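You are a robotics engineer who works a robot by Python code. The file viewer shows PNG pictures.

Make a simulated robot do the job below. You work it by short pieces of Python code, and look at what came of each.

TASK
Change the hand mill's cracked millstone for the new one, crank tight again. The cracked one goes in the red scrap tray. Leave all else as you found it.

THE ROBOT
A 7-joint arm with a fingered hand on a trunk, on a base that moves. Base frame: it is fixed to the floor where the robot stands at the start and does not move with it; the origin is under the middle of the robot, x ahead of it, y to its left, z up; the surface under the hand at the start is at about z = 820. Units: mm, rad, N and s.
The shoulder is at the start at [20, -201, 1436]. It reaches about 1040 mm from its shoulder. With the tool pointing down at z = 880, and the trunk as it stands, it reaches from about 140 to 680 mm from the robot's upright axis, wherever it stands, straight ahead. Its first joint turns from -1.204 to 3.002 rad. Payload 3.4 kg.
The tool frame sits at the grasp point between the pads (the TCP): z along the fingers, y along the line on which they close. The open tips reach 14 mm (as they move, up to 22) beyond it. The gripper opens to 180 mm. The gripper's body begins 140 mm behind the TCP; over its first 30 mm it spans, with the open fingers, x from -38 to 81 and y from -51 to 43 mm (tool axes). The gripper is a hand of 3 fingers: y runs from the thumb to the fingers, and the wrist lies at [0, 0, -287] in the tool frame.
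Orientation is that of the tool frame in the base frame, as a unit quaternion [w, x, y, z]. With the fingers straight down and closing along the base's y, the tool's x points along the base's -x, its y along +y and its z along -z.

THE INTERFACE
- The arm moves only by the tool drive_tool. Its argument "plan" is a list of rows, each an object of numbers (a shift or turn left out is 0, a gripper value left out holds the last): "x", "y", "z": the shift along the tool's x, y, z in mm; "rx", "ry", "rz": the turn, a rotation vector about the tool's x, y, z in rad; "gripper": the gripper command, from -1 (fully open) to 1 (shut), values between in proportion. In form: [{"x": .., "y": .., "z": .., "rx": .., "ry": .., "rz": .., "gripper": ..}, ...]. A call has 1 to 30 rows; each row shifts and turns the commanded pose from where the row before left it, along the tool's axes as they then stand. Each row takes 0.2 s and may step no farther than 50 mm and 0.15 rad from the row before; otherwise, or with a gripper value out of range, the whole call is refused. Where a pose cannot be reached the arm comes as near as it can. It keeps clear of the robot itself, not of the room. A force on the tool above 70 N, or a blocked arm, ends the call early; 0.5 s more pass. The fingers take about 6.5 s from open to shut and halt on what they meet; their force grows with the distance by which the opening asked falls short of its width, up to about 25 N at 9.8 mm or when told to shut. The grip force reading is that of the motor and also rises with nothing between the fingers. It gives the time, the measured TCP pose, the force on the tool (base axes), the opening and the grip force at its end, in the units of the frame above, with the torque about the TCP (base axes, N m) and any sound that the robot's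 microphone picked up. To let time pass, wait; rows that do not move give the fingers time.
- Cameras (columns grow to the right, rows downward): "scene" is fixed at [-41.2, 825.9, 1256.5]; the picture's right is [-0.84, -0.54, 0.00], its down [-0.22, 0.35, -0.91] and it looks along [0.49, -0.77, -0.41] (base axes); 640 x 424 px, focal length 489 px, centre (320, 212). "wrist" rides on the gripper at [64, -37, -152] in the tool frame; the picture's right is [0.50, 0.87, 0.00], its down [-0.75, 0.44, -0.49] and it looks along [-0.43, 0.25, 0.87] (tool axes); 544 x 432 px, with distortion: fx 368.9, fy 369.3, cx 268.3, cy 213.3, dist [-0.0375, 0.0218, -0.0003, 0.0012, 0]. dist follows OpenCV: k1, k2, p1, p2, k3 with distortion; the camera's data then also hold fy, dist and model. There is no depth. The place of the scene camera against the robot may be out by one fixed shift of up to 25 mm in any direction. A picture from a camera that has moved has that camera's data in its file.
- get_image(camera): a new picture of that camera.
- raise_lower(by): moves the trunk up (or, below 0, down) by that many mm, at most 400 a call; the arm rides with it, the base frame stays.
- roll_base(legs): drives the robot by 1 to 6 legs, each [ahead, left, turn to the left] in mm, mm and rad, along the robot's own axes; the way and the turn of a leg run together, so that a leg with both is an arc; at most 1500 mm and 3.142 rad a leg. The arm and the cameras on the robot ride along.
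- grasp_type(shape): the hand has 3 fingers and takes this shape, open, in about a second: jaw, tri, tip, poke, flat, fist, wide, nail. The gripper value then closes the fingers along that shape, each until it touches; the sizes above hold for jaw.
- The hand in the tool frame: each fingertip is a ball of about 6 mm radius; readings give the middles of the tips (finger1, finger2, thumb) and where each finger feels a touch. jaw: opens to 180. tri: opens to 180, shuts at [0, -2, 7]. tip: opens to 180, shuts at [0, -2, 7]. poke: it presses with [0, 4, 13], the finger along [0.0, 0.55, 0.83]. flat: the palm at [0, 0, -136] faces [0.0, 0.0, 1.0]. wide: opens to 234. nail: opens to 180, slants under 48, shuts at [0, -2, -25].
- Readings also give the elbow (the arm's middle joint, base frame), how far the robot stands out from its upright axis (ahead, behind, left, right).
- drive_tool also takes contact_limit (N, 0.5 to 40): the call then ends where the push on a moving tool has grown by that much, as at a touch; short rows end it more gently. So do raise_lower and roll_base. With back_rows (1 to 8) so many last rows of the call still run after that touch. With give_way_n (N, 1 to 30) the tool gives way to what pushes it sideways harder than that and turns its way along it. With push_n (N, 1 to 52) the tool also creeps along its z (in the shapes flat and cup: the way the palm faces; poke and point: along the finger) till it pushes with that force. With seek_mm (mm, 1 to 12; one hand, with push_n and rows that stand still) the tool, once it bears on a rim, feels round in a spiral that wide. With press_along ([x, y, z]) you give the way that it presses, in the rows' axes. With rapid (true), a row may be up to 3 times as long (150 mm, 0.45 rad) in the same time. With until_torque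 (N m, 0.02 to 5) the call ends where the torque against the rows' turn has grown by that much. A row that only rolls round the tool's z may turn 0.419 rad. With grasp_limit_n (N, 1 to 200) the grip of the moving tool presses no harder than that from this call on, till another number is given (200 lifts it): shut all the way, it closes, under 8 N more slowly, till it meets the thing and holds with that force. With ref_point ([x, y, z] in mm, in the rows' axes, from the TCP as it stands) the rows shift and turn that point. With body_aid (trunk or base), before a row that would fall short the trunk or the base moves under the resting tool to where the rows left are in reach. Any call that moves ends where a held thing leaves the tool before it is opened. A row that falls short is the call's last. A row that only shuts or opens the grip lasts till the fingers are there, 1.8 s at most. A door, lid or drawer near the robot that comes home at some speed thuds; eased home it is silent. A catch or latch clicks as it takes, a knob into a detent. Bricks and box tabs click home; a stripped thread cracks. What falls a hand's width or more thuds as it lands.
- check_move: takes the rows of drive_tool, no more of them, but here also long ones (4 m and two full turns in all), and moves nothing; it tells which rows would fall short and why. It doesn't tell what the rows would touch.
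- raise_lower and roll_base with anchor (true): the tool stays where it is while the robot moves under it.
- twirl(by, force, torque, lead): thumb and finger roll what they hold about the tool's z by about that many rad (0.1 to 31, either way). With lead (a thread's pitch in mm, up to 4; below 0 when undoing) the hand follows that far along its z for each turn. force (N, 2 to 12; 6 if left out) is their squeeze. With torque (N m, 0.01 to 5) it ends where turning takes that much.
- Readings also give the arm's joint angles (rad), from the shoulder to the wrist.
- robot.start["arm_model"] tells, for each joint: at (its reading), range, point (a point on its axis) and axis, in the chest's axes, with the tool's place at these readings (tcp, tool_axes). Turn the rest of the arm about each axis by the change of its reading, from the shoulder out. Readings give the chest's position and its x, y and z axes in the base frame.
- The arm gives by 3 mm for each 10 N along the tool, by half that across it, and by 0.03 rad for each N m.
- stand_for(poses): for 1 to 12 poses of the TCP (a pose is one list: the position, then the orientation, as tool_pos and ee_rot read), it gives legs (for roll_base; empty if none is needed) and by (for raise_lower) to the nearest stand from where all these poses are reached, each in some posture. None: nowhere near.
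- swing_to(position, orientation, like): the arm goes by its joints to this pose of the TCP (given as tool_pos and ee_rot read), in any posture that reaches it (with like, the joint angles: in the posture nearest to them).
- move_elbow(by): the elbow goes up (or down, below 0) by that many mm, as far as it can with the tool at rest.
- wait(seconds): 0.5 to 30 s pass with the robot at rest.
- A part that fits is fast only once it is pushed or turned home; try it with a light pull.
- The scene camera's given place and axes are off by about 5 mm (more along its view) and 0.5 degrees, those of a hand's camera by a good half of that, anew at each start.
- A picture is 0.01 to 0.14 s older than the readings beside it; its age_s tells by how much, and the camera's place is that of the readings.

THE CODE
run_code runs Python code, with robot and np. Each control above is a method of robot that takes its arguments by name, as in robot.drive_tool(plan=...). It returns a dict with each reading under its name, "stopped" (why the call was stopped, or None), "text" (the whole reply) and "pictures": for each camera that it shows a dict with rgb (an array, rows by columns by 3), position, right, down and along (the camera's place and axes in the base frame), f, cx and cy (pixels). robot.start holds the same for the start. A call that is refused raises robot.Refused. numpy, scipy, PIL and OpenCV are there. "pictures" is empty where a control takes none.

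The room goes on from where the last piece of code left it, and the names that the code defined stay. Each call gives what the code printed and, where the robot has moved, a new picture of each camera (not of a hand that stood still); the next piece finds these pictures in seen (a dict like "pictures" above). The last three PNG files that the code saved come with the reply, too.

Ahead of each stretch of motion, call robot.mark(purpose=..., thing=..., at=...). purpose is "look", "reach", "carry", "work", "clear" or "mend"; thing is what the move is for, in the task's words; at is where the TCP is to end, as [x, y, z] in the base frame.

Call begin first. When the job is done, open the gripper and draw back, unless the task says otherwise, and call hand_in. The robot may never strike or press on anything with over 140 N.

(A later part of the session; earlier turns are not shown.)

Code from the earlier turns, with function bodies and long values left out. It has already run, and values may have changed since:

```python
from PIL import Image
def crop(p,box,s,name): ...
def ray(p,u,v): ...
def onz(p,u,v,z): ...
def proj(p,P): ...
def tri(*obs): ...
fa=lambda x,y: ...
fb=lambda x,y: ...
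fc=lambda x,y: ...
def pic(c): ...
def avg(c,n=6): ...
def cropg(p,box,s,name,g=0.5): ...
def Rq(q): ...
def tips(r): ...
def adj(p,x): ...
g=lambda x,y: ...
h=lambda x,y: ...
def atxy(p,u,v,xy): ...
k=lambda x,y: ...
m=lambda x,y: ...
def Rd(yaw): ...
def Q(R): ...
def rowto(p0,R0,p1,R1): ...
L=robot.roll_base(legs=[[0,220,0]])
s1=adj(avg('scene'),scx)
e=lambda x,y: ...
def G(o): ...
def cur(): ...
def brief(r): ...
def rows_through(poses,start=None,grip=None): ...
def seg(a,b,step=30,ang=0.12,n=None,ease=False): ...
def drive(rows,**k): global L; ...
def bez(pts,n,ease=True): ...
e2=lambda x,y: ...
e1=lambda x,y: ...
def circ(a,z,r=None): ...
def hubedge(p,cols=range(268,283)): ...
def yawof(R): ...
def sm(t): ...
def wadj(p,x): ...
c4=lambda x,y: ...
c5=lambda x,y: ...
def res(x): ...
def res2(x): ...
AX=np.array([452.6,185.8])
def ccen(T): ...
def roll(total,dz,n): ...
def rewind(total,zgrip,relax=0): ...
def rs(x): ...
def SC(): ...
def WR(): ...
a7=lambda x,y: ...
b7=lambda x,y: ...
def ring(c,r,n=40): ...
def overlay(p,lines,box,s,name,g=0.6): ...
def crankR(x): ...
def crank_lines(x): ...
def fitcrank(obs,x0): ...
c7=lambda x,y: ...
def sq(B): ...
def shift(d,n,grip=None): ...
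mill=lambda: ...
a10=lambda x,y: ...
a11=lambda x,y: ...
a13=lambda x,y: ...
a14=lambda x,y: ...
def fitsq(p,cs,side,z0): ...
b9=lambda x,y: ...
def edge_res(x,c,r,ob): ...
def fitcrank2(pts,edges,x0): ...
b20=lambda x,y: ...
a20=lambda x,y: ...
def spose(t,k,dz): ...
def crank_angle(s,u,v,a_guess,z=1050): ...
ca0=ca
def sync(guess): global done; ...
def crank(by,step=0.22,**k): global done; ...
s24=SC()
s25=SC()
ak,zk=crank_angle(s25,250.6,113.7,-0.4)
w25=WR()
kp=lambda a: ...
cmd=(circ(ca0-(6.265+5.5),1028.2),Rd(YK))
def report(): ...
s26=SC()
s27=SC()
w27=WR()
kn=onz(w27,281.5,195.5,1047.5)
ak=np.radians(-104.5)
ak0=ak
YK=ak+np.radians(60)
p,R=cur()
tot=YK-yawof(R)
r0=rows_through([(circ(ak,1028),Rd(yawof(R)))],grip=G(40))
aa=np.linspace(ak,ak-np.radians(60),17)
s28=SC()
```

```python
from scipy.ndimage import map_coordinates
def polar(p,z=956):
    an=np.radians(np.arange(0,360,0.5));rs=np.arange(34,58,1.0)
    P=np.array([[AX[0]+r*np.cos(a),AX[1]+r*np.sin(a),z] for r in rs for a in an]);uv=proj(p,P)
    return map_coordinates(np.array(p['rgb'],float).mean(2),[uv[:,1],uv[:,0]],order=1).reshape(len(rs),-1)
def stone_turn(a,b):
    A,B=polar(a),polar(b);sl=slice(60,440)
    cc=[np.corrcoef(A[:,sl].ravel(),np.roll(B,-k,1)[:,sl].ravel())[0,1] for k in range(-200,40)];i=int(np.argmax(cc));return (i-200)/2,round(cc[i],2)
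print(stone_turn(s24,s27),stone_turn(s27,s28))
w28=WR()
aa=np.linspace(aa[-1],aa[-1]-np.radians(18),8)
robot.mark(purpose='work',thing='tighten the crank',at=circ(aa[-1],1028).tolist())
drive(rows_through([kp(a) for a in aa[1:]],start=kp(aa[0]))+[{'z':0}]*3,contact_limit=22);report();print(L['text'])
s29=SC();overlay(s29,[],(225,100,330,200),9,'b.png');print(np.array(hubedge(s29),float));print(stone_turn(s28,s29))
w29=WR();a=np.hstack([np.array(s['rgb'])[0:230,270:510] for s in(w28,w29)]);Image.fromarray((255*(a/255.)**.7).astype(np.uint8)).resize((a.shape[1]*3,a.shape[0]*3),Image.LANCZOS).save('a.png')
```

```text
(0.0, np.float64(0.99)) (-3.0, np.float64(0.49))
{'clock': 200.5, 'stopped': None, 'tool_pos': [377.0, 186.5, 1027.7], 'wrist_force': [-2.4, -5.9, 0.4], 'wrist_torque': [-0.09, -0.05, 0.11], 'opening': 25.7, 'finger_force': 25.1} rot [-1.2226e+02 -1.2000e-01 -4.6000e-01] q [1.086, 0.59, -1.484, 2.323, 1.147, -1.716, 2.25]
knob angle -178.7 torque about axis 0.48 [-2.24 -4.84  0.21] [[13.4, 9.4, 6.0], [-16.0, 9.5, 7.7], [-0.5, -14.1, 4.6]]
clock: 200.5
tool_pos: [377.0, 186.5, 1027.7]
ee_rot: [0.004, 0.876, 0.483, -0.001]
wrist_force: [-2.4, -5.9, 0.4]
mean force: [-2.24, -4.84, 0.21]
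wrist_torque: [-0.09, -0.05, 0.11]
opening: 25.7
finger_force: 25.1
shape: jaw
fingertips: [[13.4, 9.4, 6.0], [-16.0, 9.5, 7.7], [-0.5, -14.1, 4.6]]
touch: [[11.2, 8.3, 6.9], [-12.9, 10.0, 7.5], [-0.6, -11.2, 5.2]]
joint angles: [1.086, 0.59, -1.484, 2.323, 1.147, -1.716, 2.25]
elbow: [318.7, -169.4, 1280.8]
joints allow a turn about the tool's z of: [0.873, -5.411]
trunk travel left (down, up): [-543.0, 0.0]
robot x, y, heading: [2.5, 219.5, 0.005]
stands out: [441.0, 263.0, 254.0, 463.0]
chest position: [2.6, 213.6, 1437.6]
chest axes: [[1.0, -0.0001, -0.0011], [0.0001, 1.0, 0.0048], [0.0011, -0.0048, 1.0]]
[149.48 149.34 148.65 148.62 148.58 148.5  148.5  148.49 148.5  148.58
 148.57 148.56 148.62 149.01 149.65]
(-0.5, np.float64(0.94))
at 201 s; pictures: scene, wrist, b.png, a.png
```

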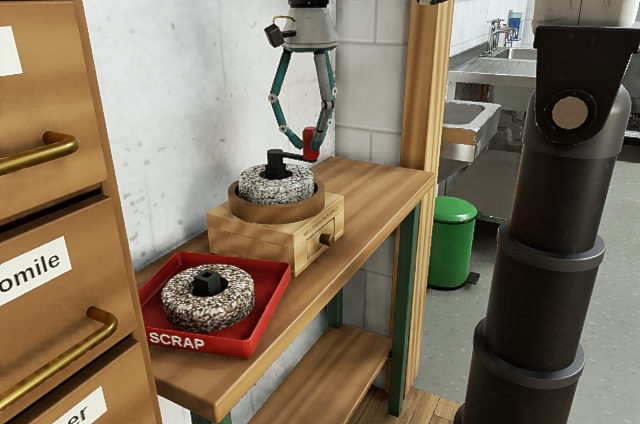

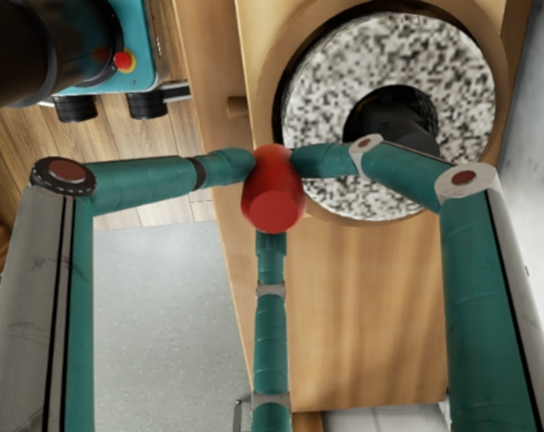

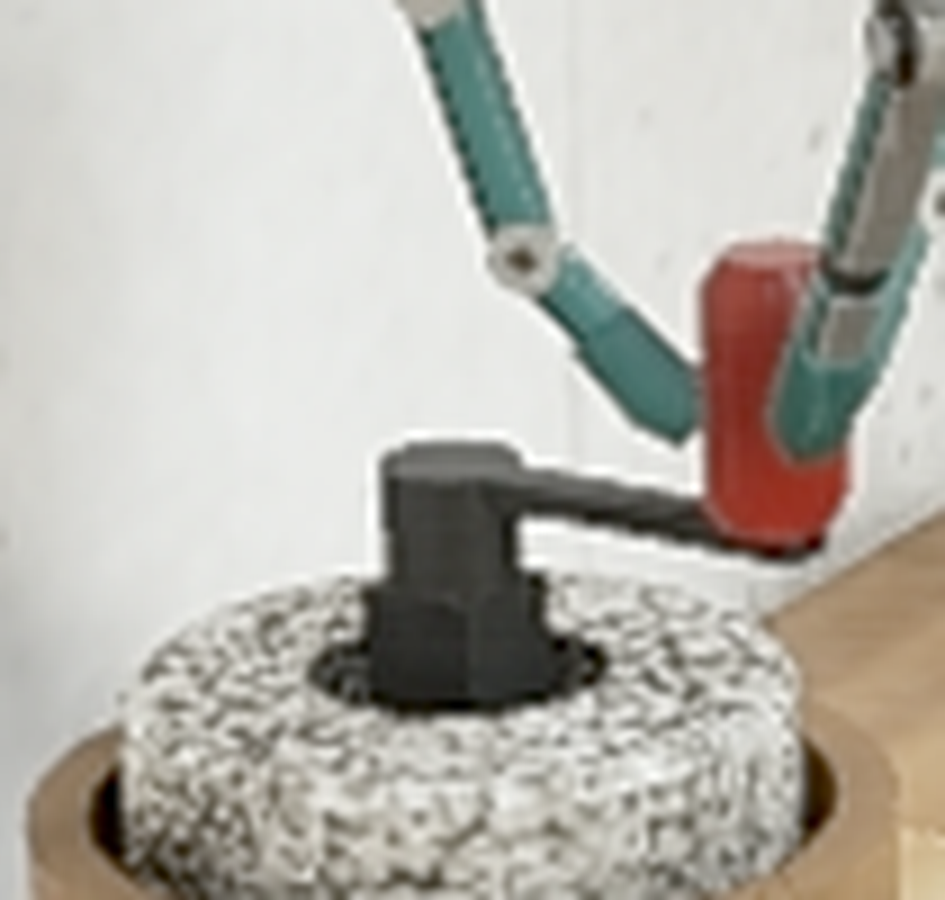

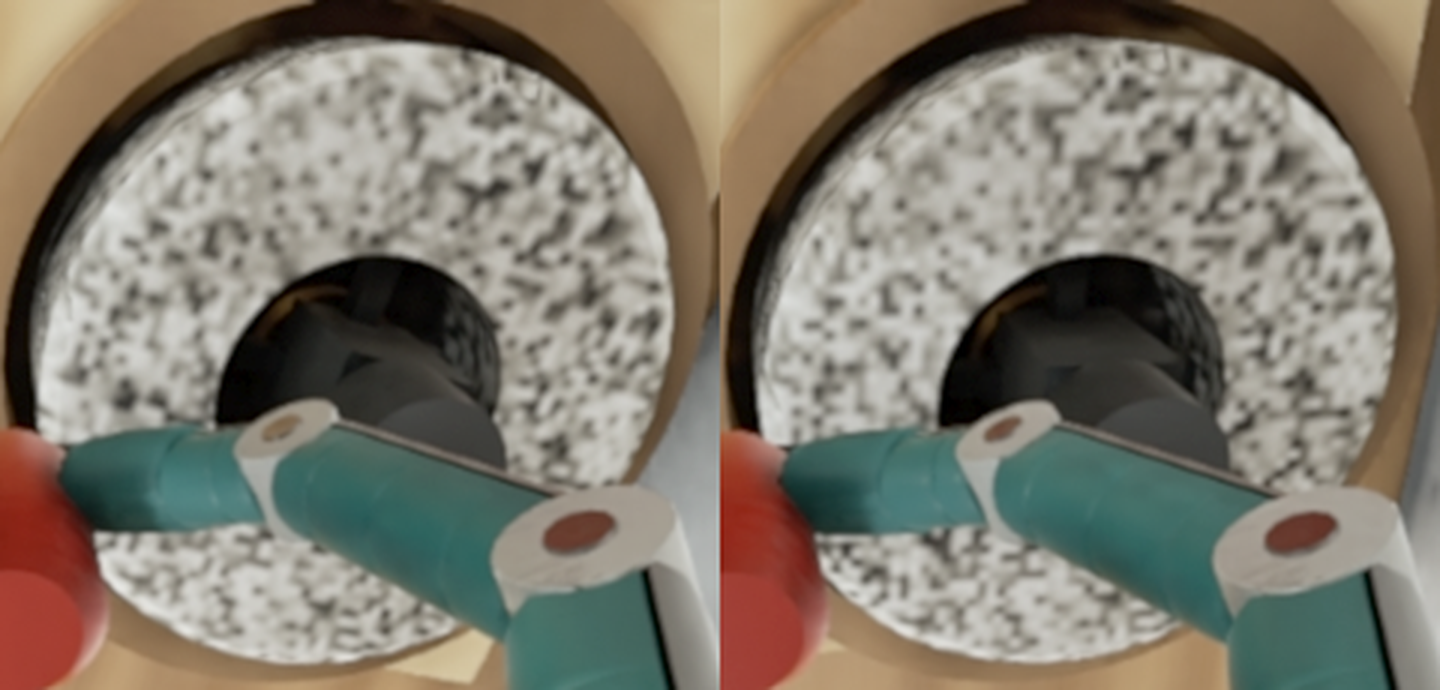

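```python
aa=np.linspace(aa[-1],aa[-1]-np.radians(22),9)
robot.mark(purpose='work',thing='tighten the crank',at=circ(aa[-1],1028).tolist())
drive(rows_through([kp(a) for a in aa[1:]],start=kp(aa[0]))+[{'z':0}]*3,contact_limit=12);report();print(L['text'])
s30=SC();overlay(s30,[],(225,100,330,200),9,'b.png');print(np.array(hubedge(s30),float));print(stone_turn(s29,s30))
w30=WR();print(stone_turn(w28,w29),stone_turn(w29,w30))
```

```text
{'clock': 203.2, 'stopped': None, 'tool_pos': [382.2, 212.7, 1027.2], 'wrist_force': [-6.9, -7.1, 1.7], 'wrist_torque': [-0.17, 0.06, 0.15], 'opening': 25.5, 'finger_force': 25.0} rot [-144.25    0.     -0.36] q [1.042, 0.506, -1.436, 2.265, 1.129, -1.766, 2.634]
knob angle 162.6 torque about axis 0.85 [-6.27 -7.58  1.38] [[13.0, 8.8, 5.7], [-17.3, 11.7, 7.0], [0.2, -12.1, 4.5]]
clock: 203.2
tool_pos: [382.2, 212.7, 1027.2]
ee_rot: [0.003, 0.952, 0.307, -0.001]
wrist_force: [-6.9, -7.1, 1.7]
mean force: [-6.27, -7.58, 1.38]
wrist_torque: [-0.17, 0.06, 0.15]
opening: 25.5
finger_force: 25.0
shape: jaw
fingertips: [[13.0, 8.8, 5.7], [-17.3, 11.7, 7.0], [0.2, -12.1, 4.5]]
touch: [[9.4, 8.6, 5.8], [-15.0, 11.3, 6.9], [-0.9, -9.6, 4.5]]
joint angles: [1.042, 0.506, -1.436, 2.265, 1.129, -1.766, 2.634]
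elbow: [327.1, -139.2, 1266.8]
joints allow a turn about the tool's z of: [0.524, -5.76]
trunk travel left (down, up): [-543.0, 0.0]
robot x, y, heading: [2.5, 219.5, 0.005]
stands out: [451.0, 263.0, 254.0, 435.0]
chest position: [1.7, 213.8, 1438.0]
chest axes: [[1.0, 0.0, -0.0004], [0.0, 1.0, 0.0054], [0.0004, -0.0054, 1.0]]
[149.51 149.35 148.65 148.62 148.58 148.59 148.5  148.49 148.49 148.58
 148.53    nan    nan    nan    nan]
(-0.5, np.float64(0.91))
(-2.0, np.float64(0.56)) (-0.5, np.float64(0.62))
at 203 s; pictures: scene, wrist, b.png
```

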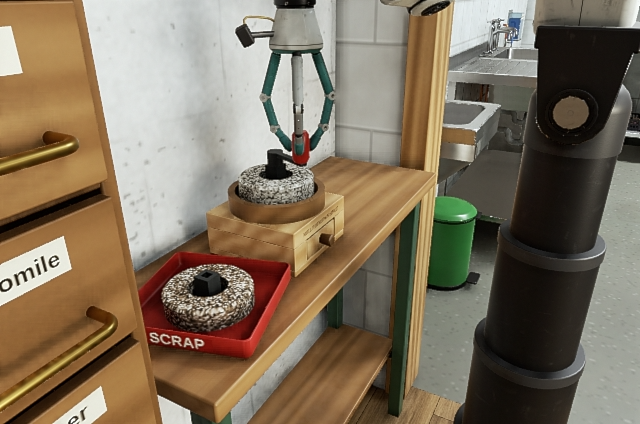

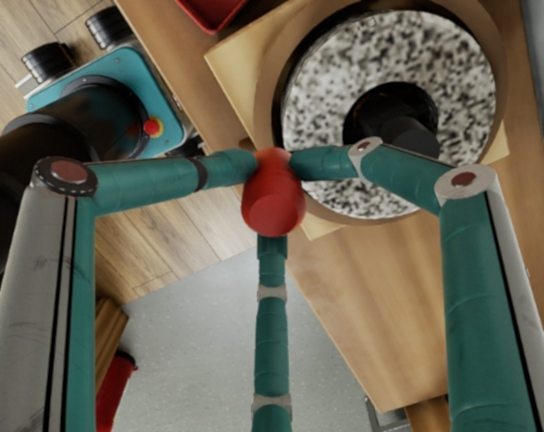

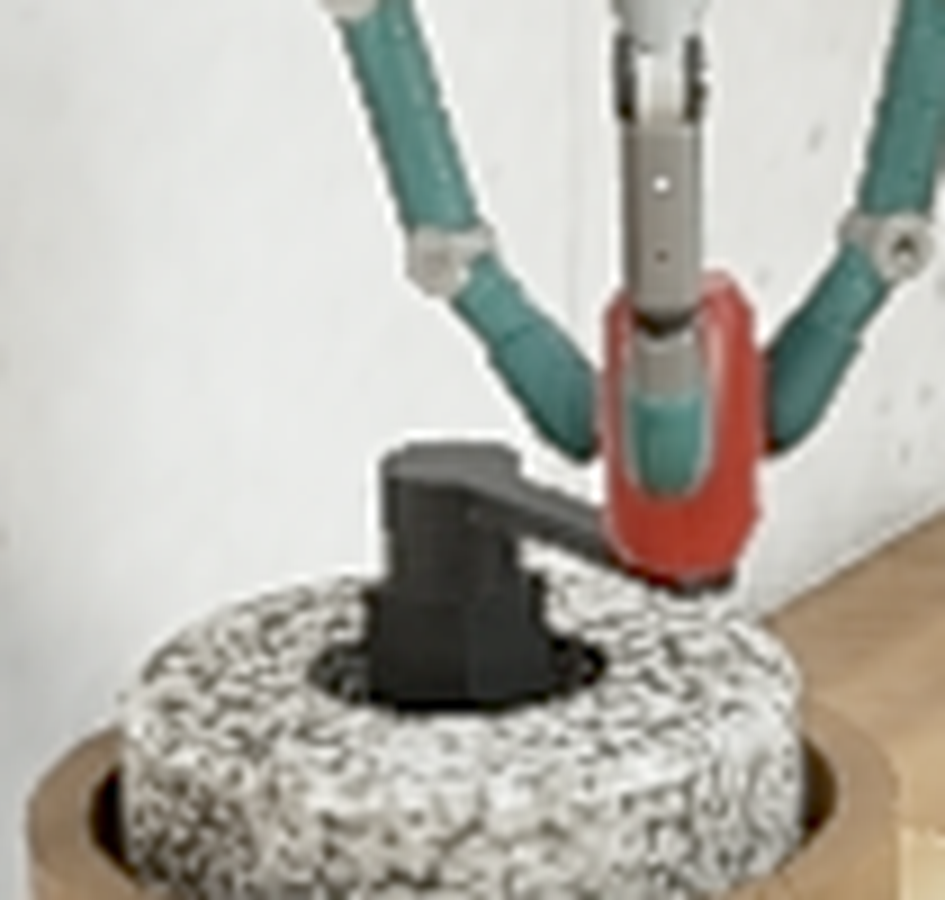

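```python
aa=np.linspace(aa[-1],aa[-1]-np.radians(22),9)
robot.mark(purpose='work',thing='tighten the crank',at=circ(aa[-1],1028).tolist())
drive(rows_through([kp(a) for a in aa[1:]],start=kp(aa[0]))+[{'z':0}]*3,contact_limit=7);report();print(L['text'])
s31=SC();overlay(s31,[],(225,100,330,200),9,'b.png');print(np.array(hubedge(s31),float));print(stone_turn(s30,s31))
w31=WR();print(stone_turn(w30,w31))
```

```text
{'clock': 206.1, 'stopped': None, 'tool_pos': [397.5, 233.7, 1027.3], 'wrist_force': [-9.0, -13.6, 0.8], 'wrist_torque': [-0.18, 0.21, 0.05], 'opening': 24.8, 'finger_force': 24.9} rot [-166.22    0.29   -0.5 ] q [1.023, 0.426, -1.396, 2.178, 1.126, -1.808, 2.988]
knob angle 147.8 torque about axis 1.22 [ -9.37 -13.09   0.66] [[6.3, 12.3, 5.1], [-23.4, 17.5, 6.4], [0.8, -8.7, 4.2]]
clock: 206.1
tool_pos: [397.5, 233.7, 1027.3]
ee_rot: [0.004, 0.993, 0.12, -0.003]
wrist_force: [-9.0, -13.6, 0.8]
mean force: [-9.37, -13.09, 0.66]
wrist_torque: [-0.18, 0.21, 0.05]
opening: 24.8
finger_force: 24.9
shape: jaw
fingertips: [[6.3, 12.3, 5.1], [-23.4, 17.5, 6.4], [0.8, -8.7, 4.2]]
touch: [[2.6, 11.0, 5.1], [-20.8, 15.1, 7.3], [-1.7, -4.5, 3.2]]
joint angles: [1.023, 0.426, -1.396, 2.178, 1.126, -1.808, 2.988]
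elbow: [331.2, -111.6, 1250.6]
joints allow a turn about the tool's z of: [0.0, -6.109]
trunk travel left (down, up): [-543.0, 0.0]
robot x, y, heading: [2.5, 219.5, 0.005]
stands out: [474.0, 264.0, 254.0, 408.0]
chest position: [1.3, 210.5, 1434.3]
chest axes: [[1.0, -0.0001, -0.0002], [0.0001, 1.0, 0.007], [0.0002, -0.007, 1.0]]
[149.5  149.43 148.66 148.57    nan    nan 140.24 141.12 142.19 142.59
 144.5  140.79 145.05    nan    nan]
(0.0, np.float64(0.97))
(1.0, np.float64(0.69))
at 206 s; pictures: scene, wrist, b.png
```

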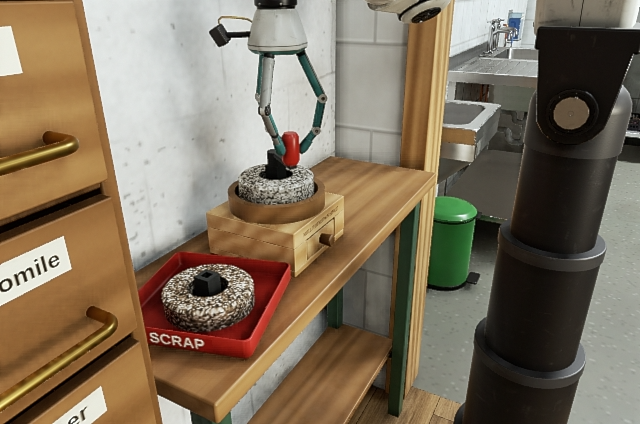

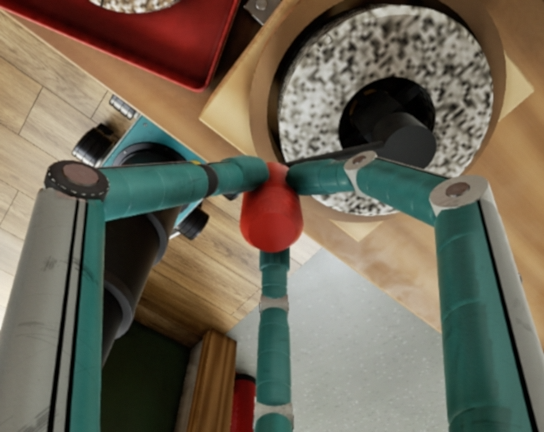

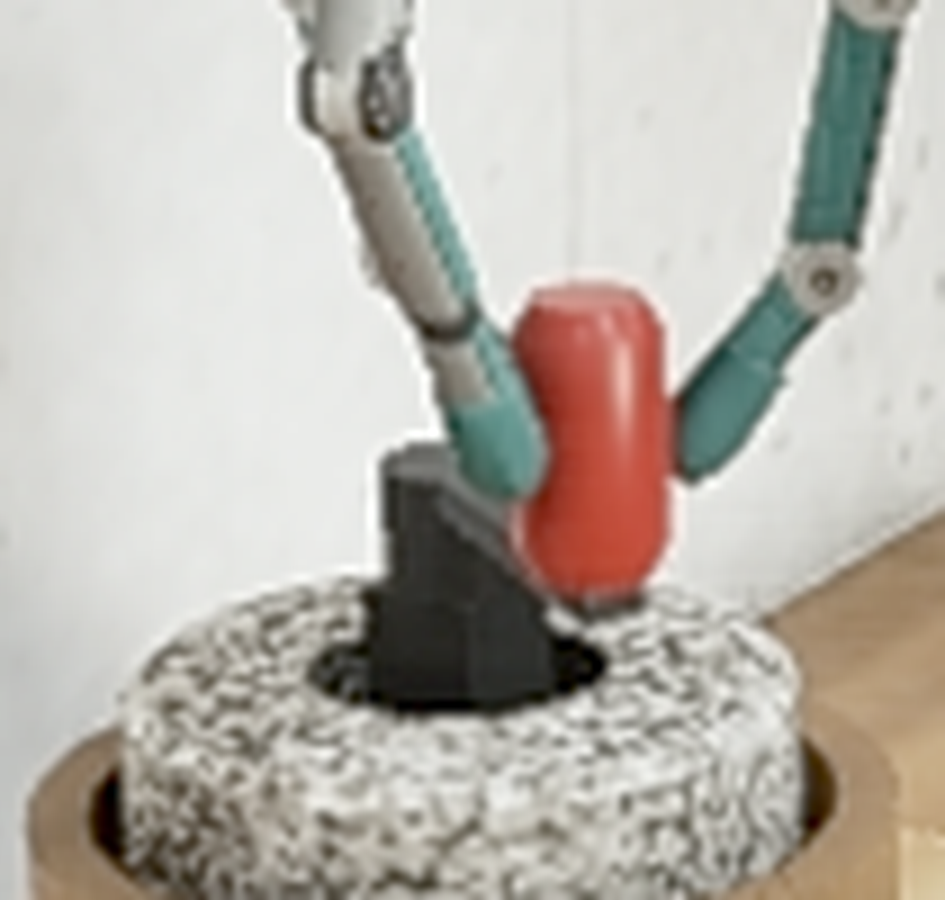

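```python
robot.mark(purpose='clear',thing='crank',at=[370,200,1150])
a1=aa[-1]
drive(rows_through([kp(a1+np.radians(4)),kp(a1+np.radians(8)),kp(a1+np.radians(11))],start=kp(a1),grip=G(60))+[dict(gripper=G(60))]);print(L.get('touch'))
p,R=cur()
up=[p+[0,0,10],p+[0,0,30],p+[0,0,52]]
pts=bez([up[-1],p+[0,0,110],[370,200,1150]],8,ease=False)
Rs=[r for _,r in seg((p,R),(p,Rd(np.radians(-110))),n=8)]
drive(rows_through([(q,R) for q in up]+list(zip(pts,Rs)),grip=G(110)));print(L['text'])
s32=SC();w32=WR()
a=np.hstack([np.array(s['rgb'])[105:215,230:325] for s in(s1,s32)]);Image.fromarray((255*(a/255.)**.6).astype(np.uint8)).resize((a.shape[1]*7,a.shape[0]*7),Image.LANCZOS).save('a.png')
a=np.hstack([np.array(s['rgb'])[150:380,120:360] for s in(s1,s32)]);Image.fromarray(a).resize((a.shape[1]*3,a.shape[0]*3),Image.LANCZOS).save('b.png')
print(np.array(hubedge(s32),float))
```

```text
{'clock': 207.5, 'stopped': None, 'tool_pos': [392.3, 229.1, 1028.7], 'wrist_force': [0.6, -0.1, -1.1], 'wrist_torque': [-0.01, -0.03, -0.02], 'opening': 61.5, 'finger_force': 0.0} rot [-155.51   -0.27   -0.18] q [1.033, 0.468, -1.414, 2.227, 1.122, -1.782, 2.813]
None
{'clock': 210.4, 'stopped': None, 'tool_pos': [370.0, 199.6, 1150.7], 'wrist_force': [-0.6, -0.3, -0.7], 'wrist_torque': [0.05, 0.03, 0.03], 'opening': 109.3, 'finger_force': 0.0} rot [-1.0995e+02 -3.0000e-02  1.6000e-01] q [1.405, 0.571, -1.408, 2.403, 1.529, -1.724, 2.164]
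clock: 210.4
tool_pos: [370.0, 199.6, 1150.7]
ee_rot: [-0.001, 0.819, 0.574, 0.001]
wrist_force: [-0.6, -0.3, -0.7]
wrist_torque: [0.05, 0.03, 0.03]
opening: 109.3
finger_force: 0.0
shape: jaw
fingertips: [[52.8, 31.1, 7.0], [-53.3, 30.1, 7.7], [0.2, -60.9, 7.3]]
joint angles: [1.405, 0.571, -1.408, 2.403, 1.529, -1.724, 2.164]
elbow: [357.6, -159.4, 1387.2]
joints allow a turn about the tool's z of: [0.873, -5.061]
trunk travel left (down, up): [-543.0, 0.0]
robot x, y, heading: [2.5, 219.5, 0.005]
stands out: [441.0, 263.0, 254.0, 457.0]
chest position: [3.2, 215.8, 1436.7]
chest axes: [[1.0, 0.0, -0.0016], [0.0, 1.0, 0.0032], [0.0016, -0.0032, 1.0]]
[149.49 149.08 148.64 148.57 148.51 148.51 148.42 148.4  148.4  148.51
 148.57 148.57 148.63 149.07 149.96]
at 210 s; pictures: scene, wrist, a.png, b.png
```

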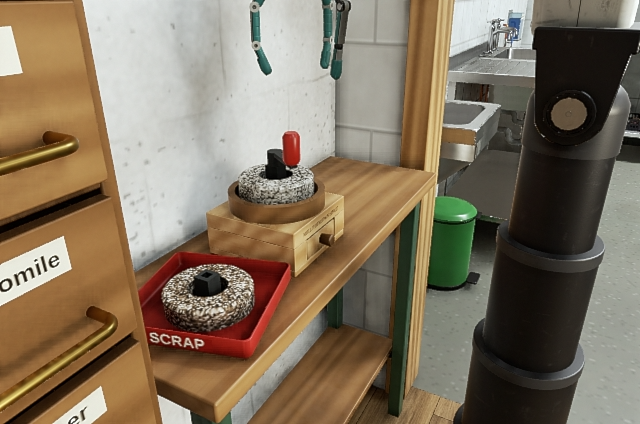

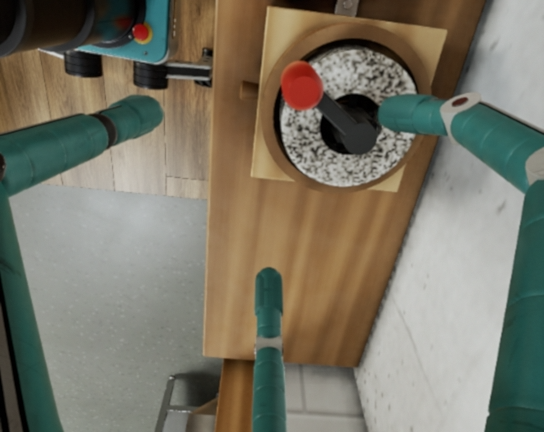

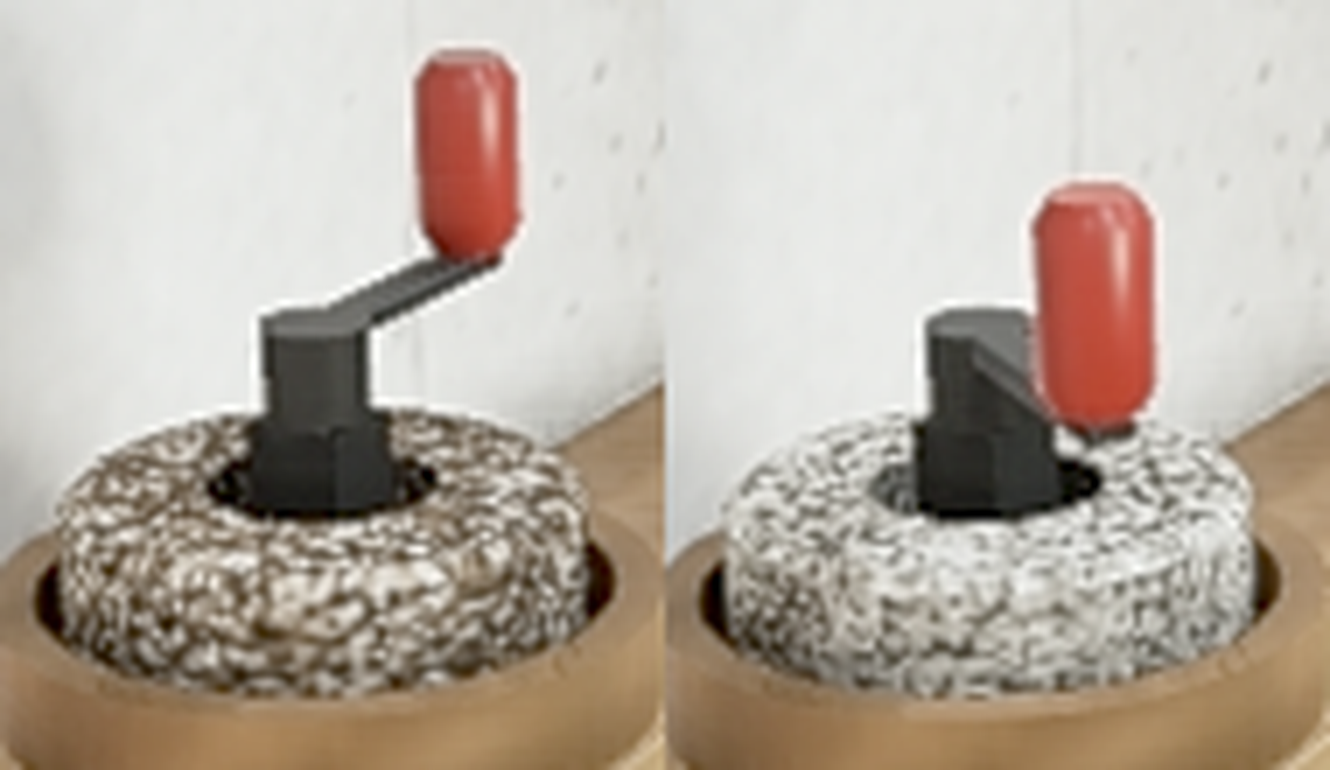

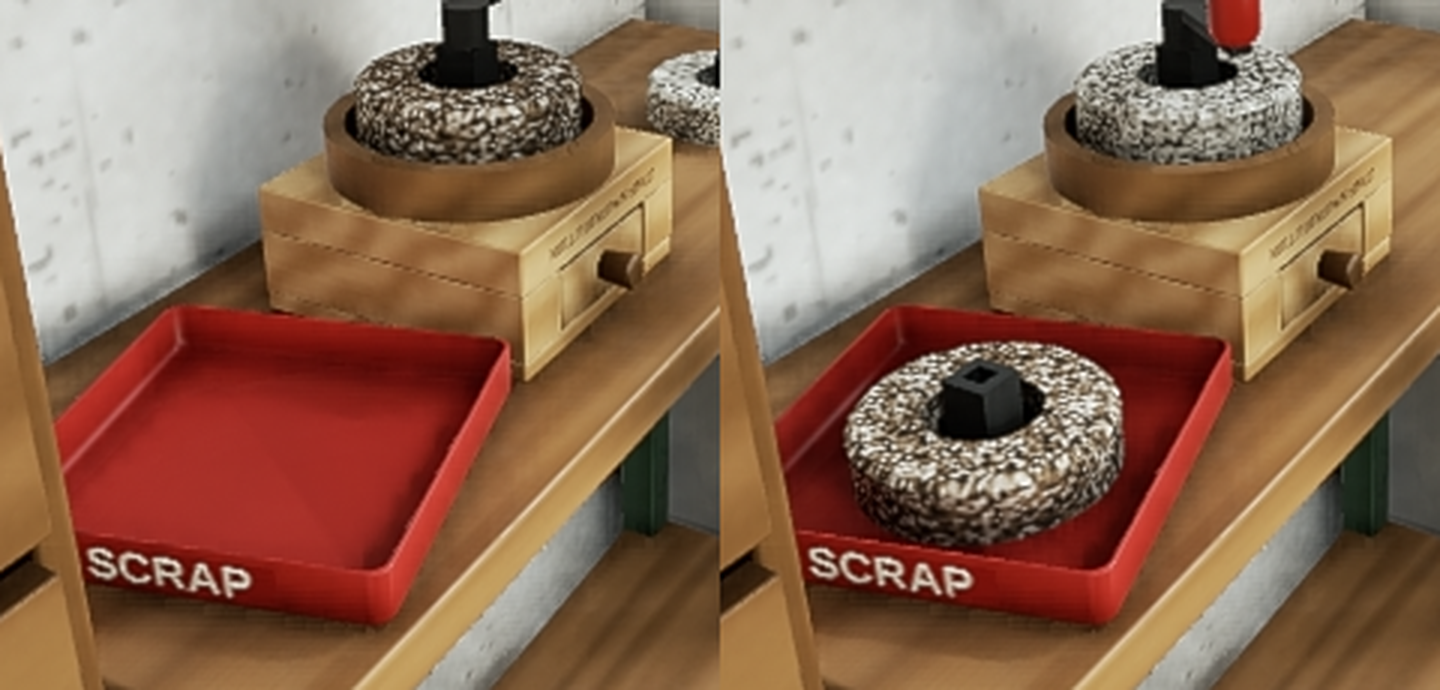

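Request:
hand_in()

```text
Handed in.
```

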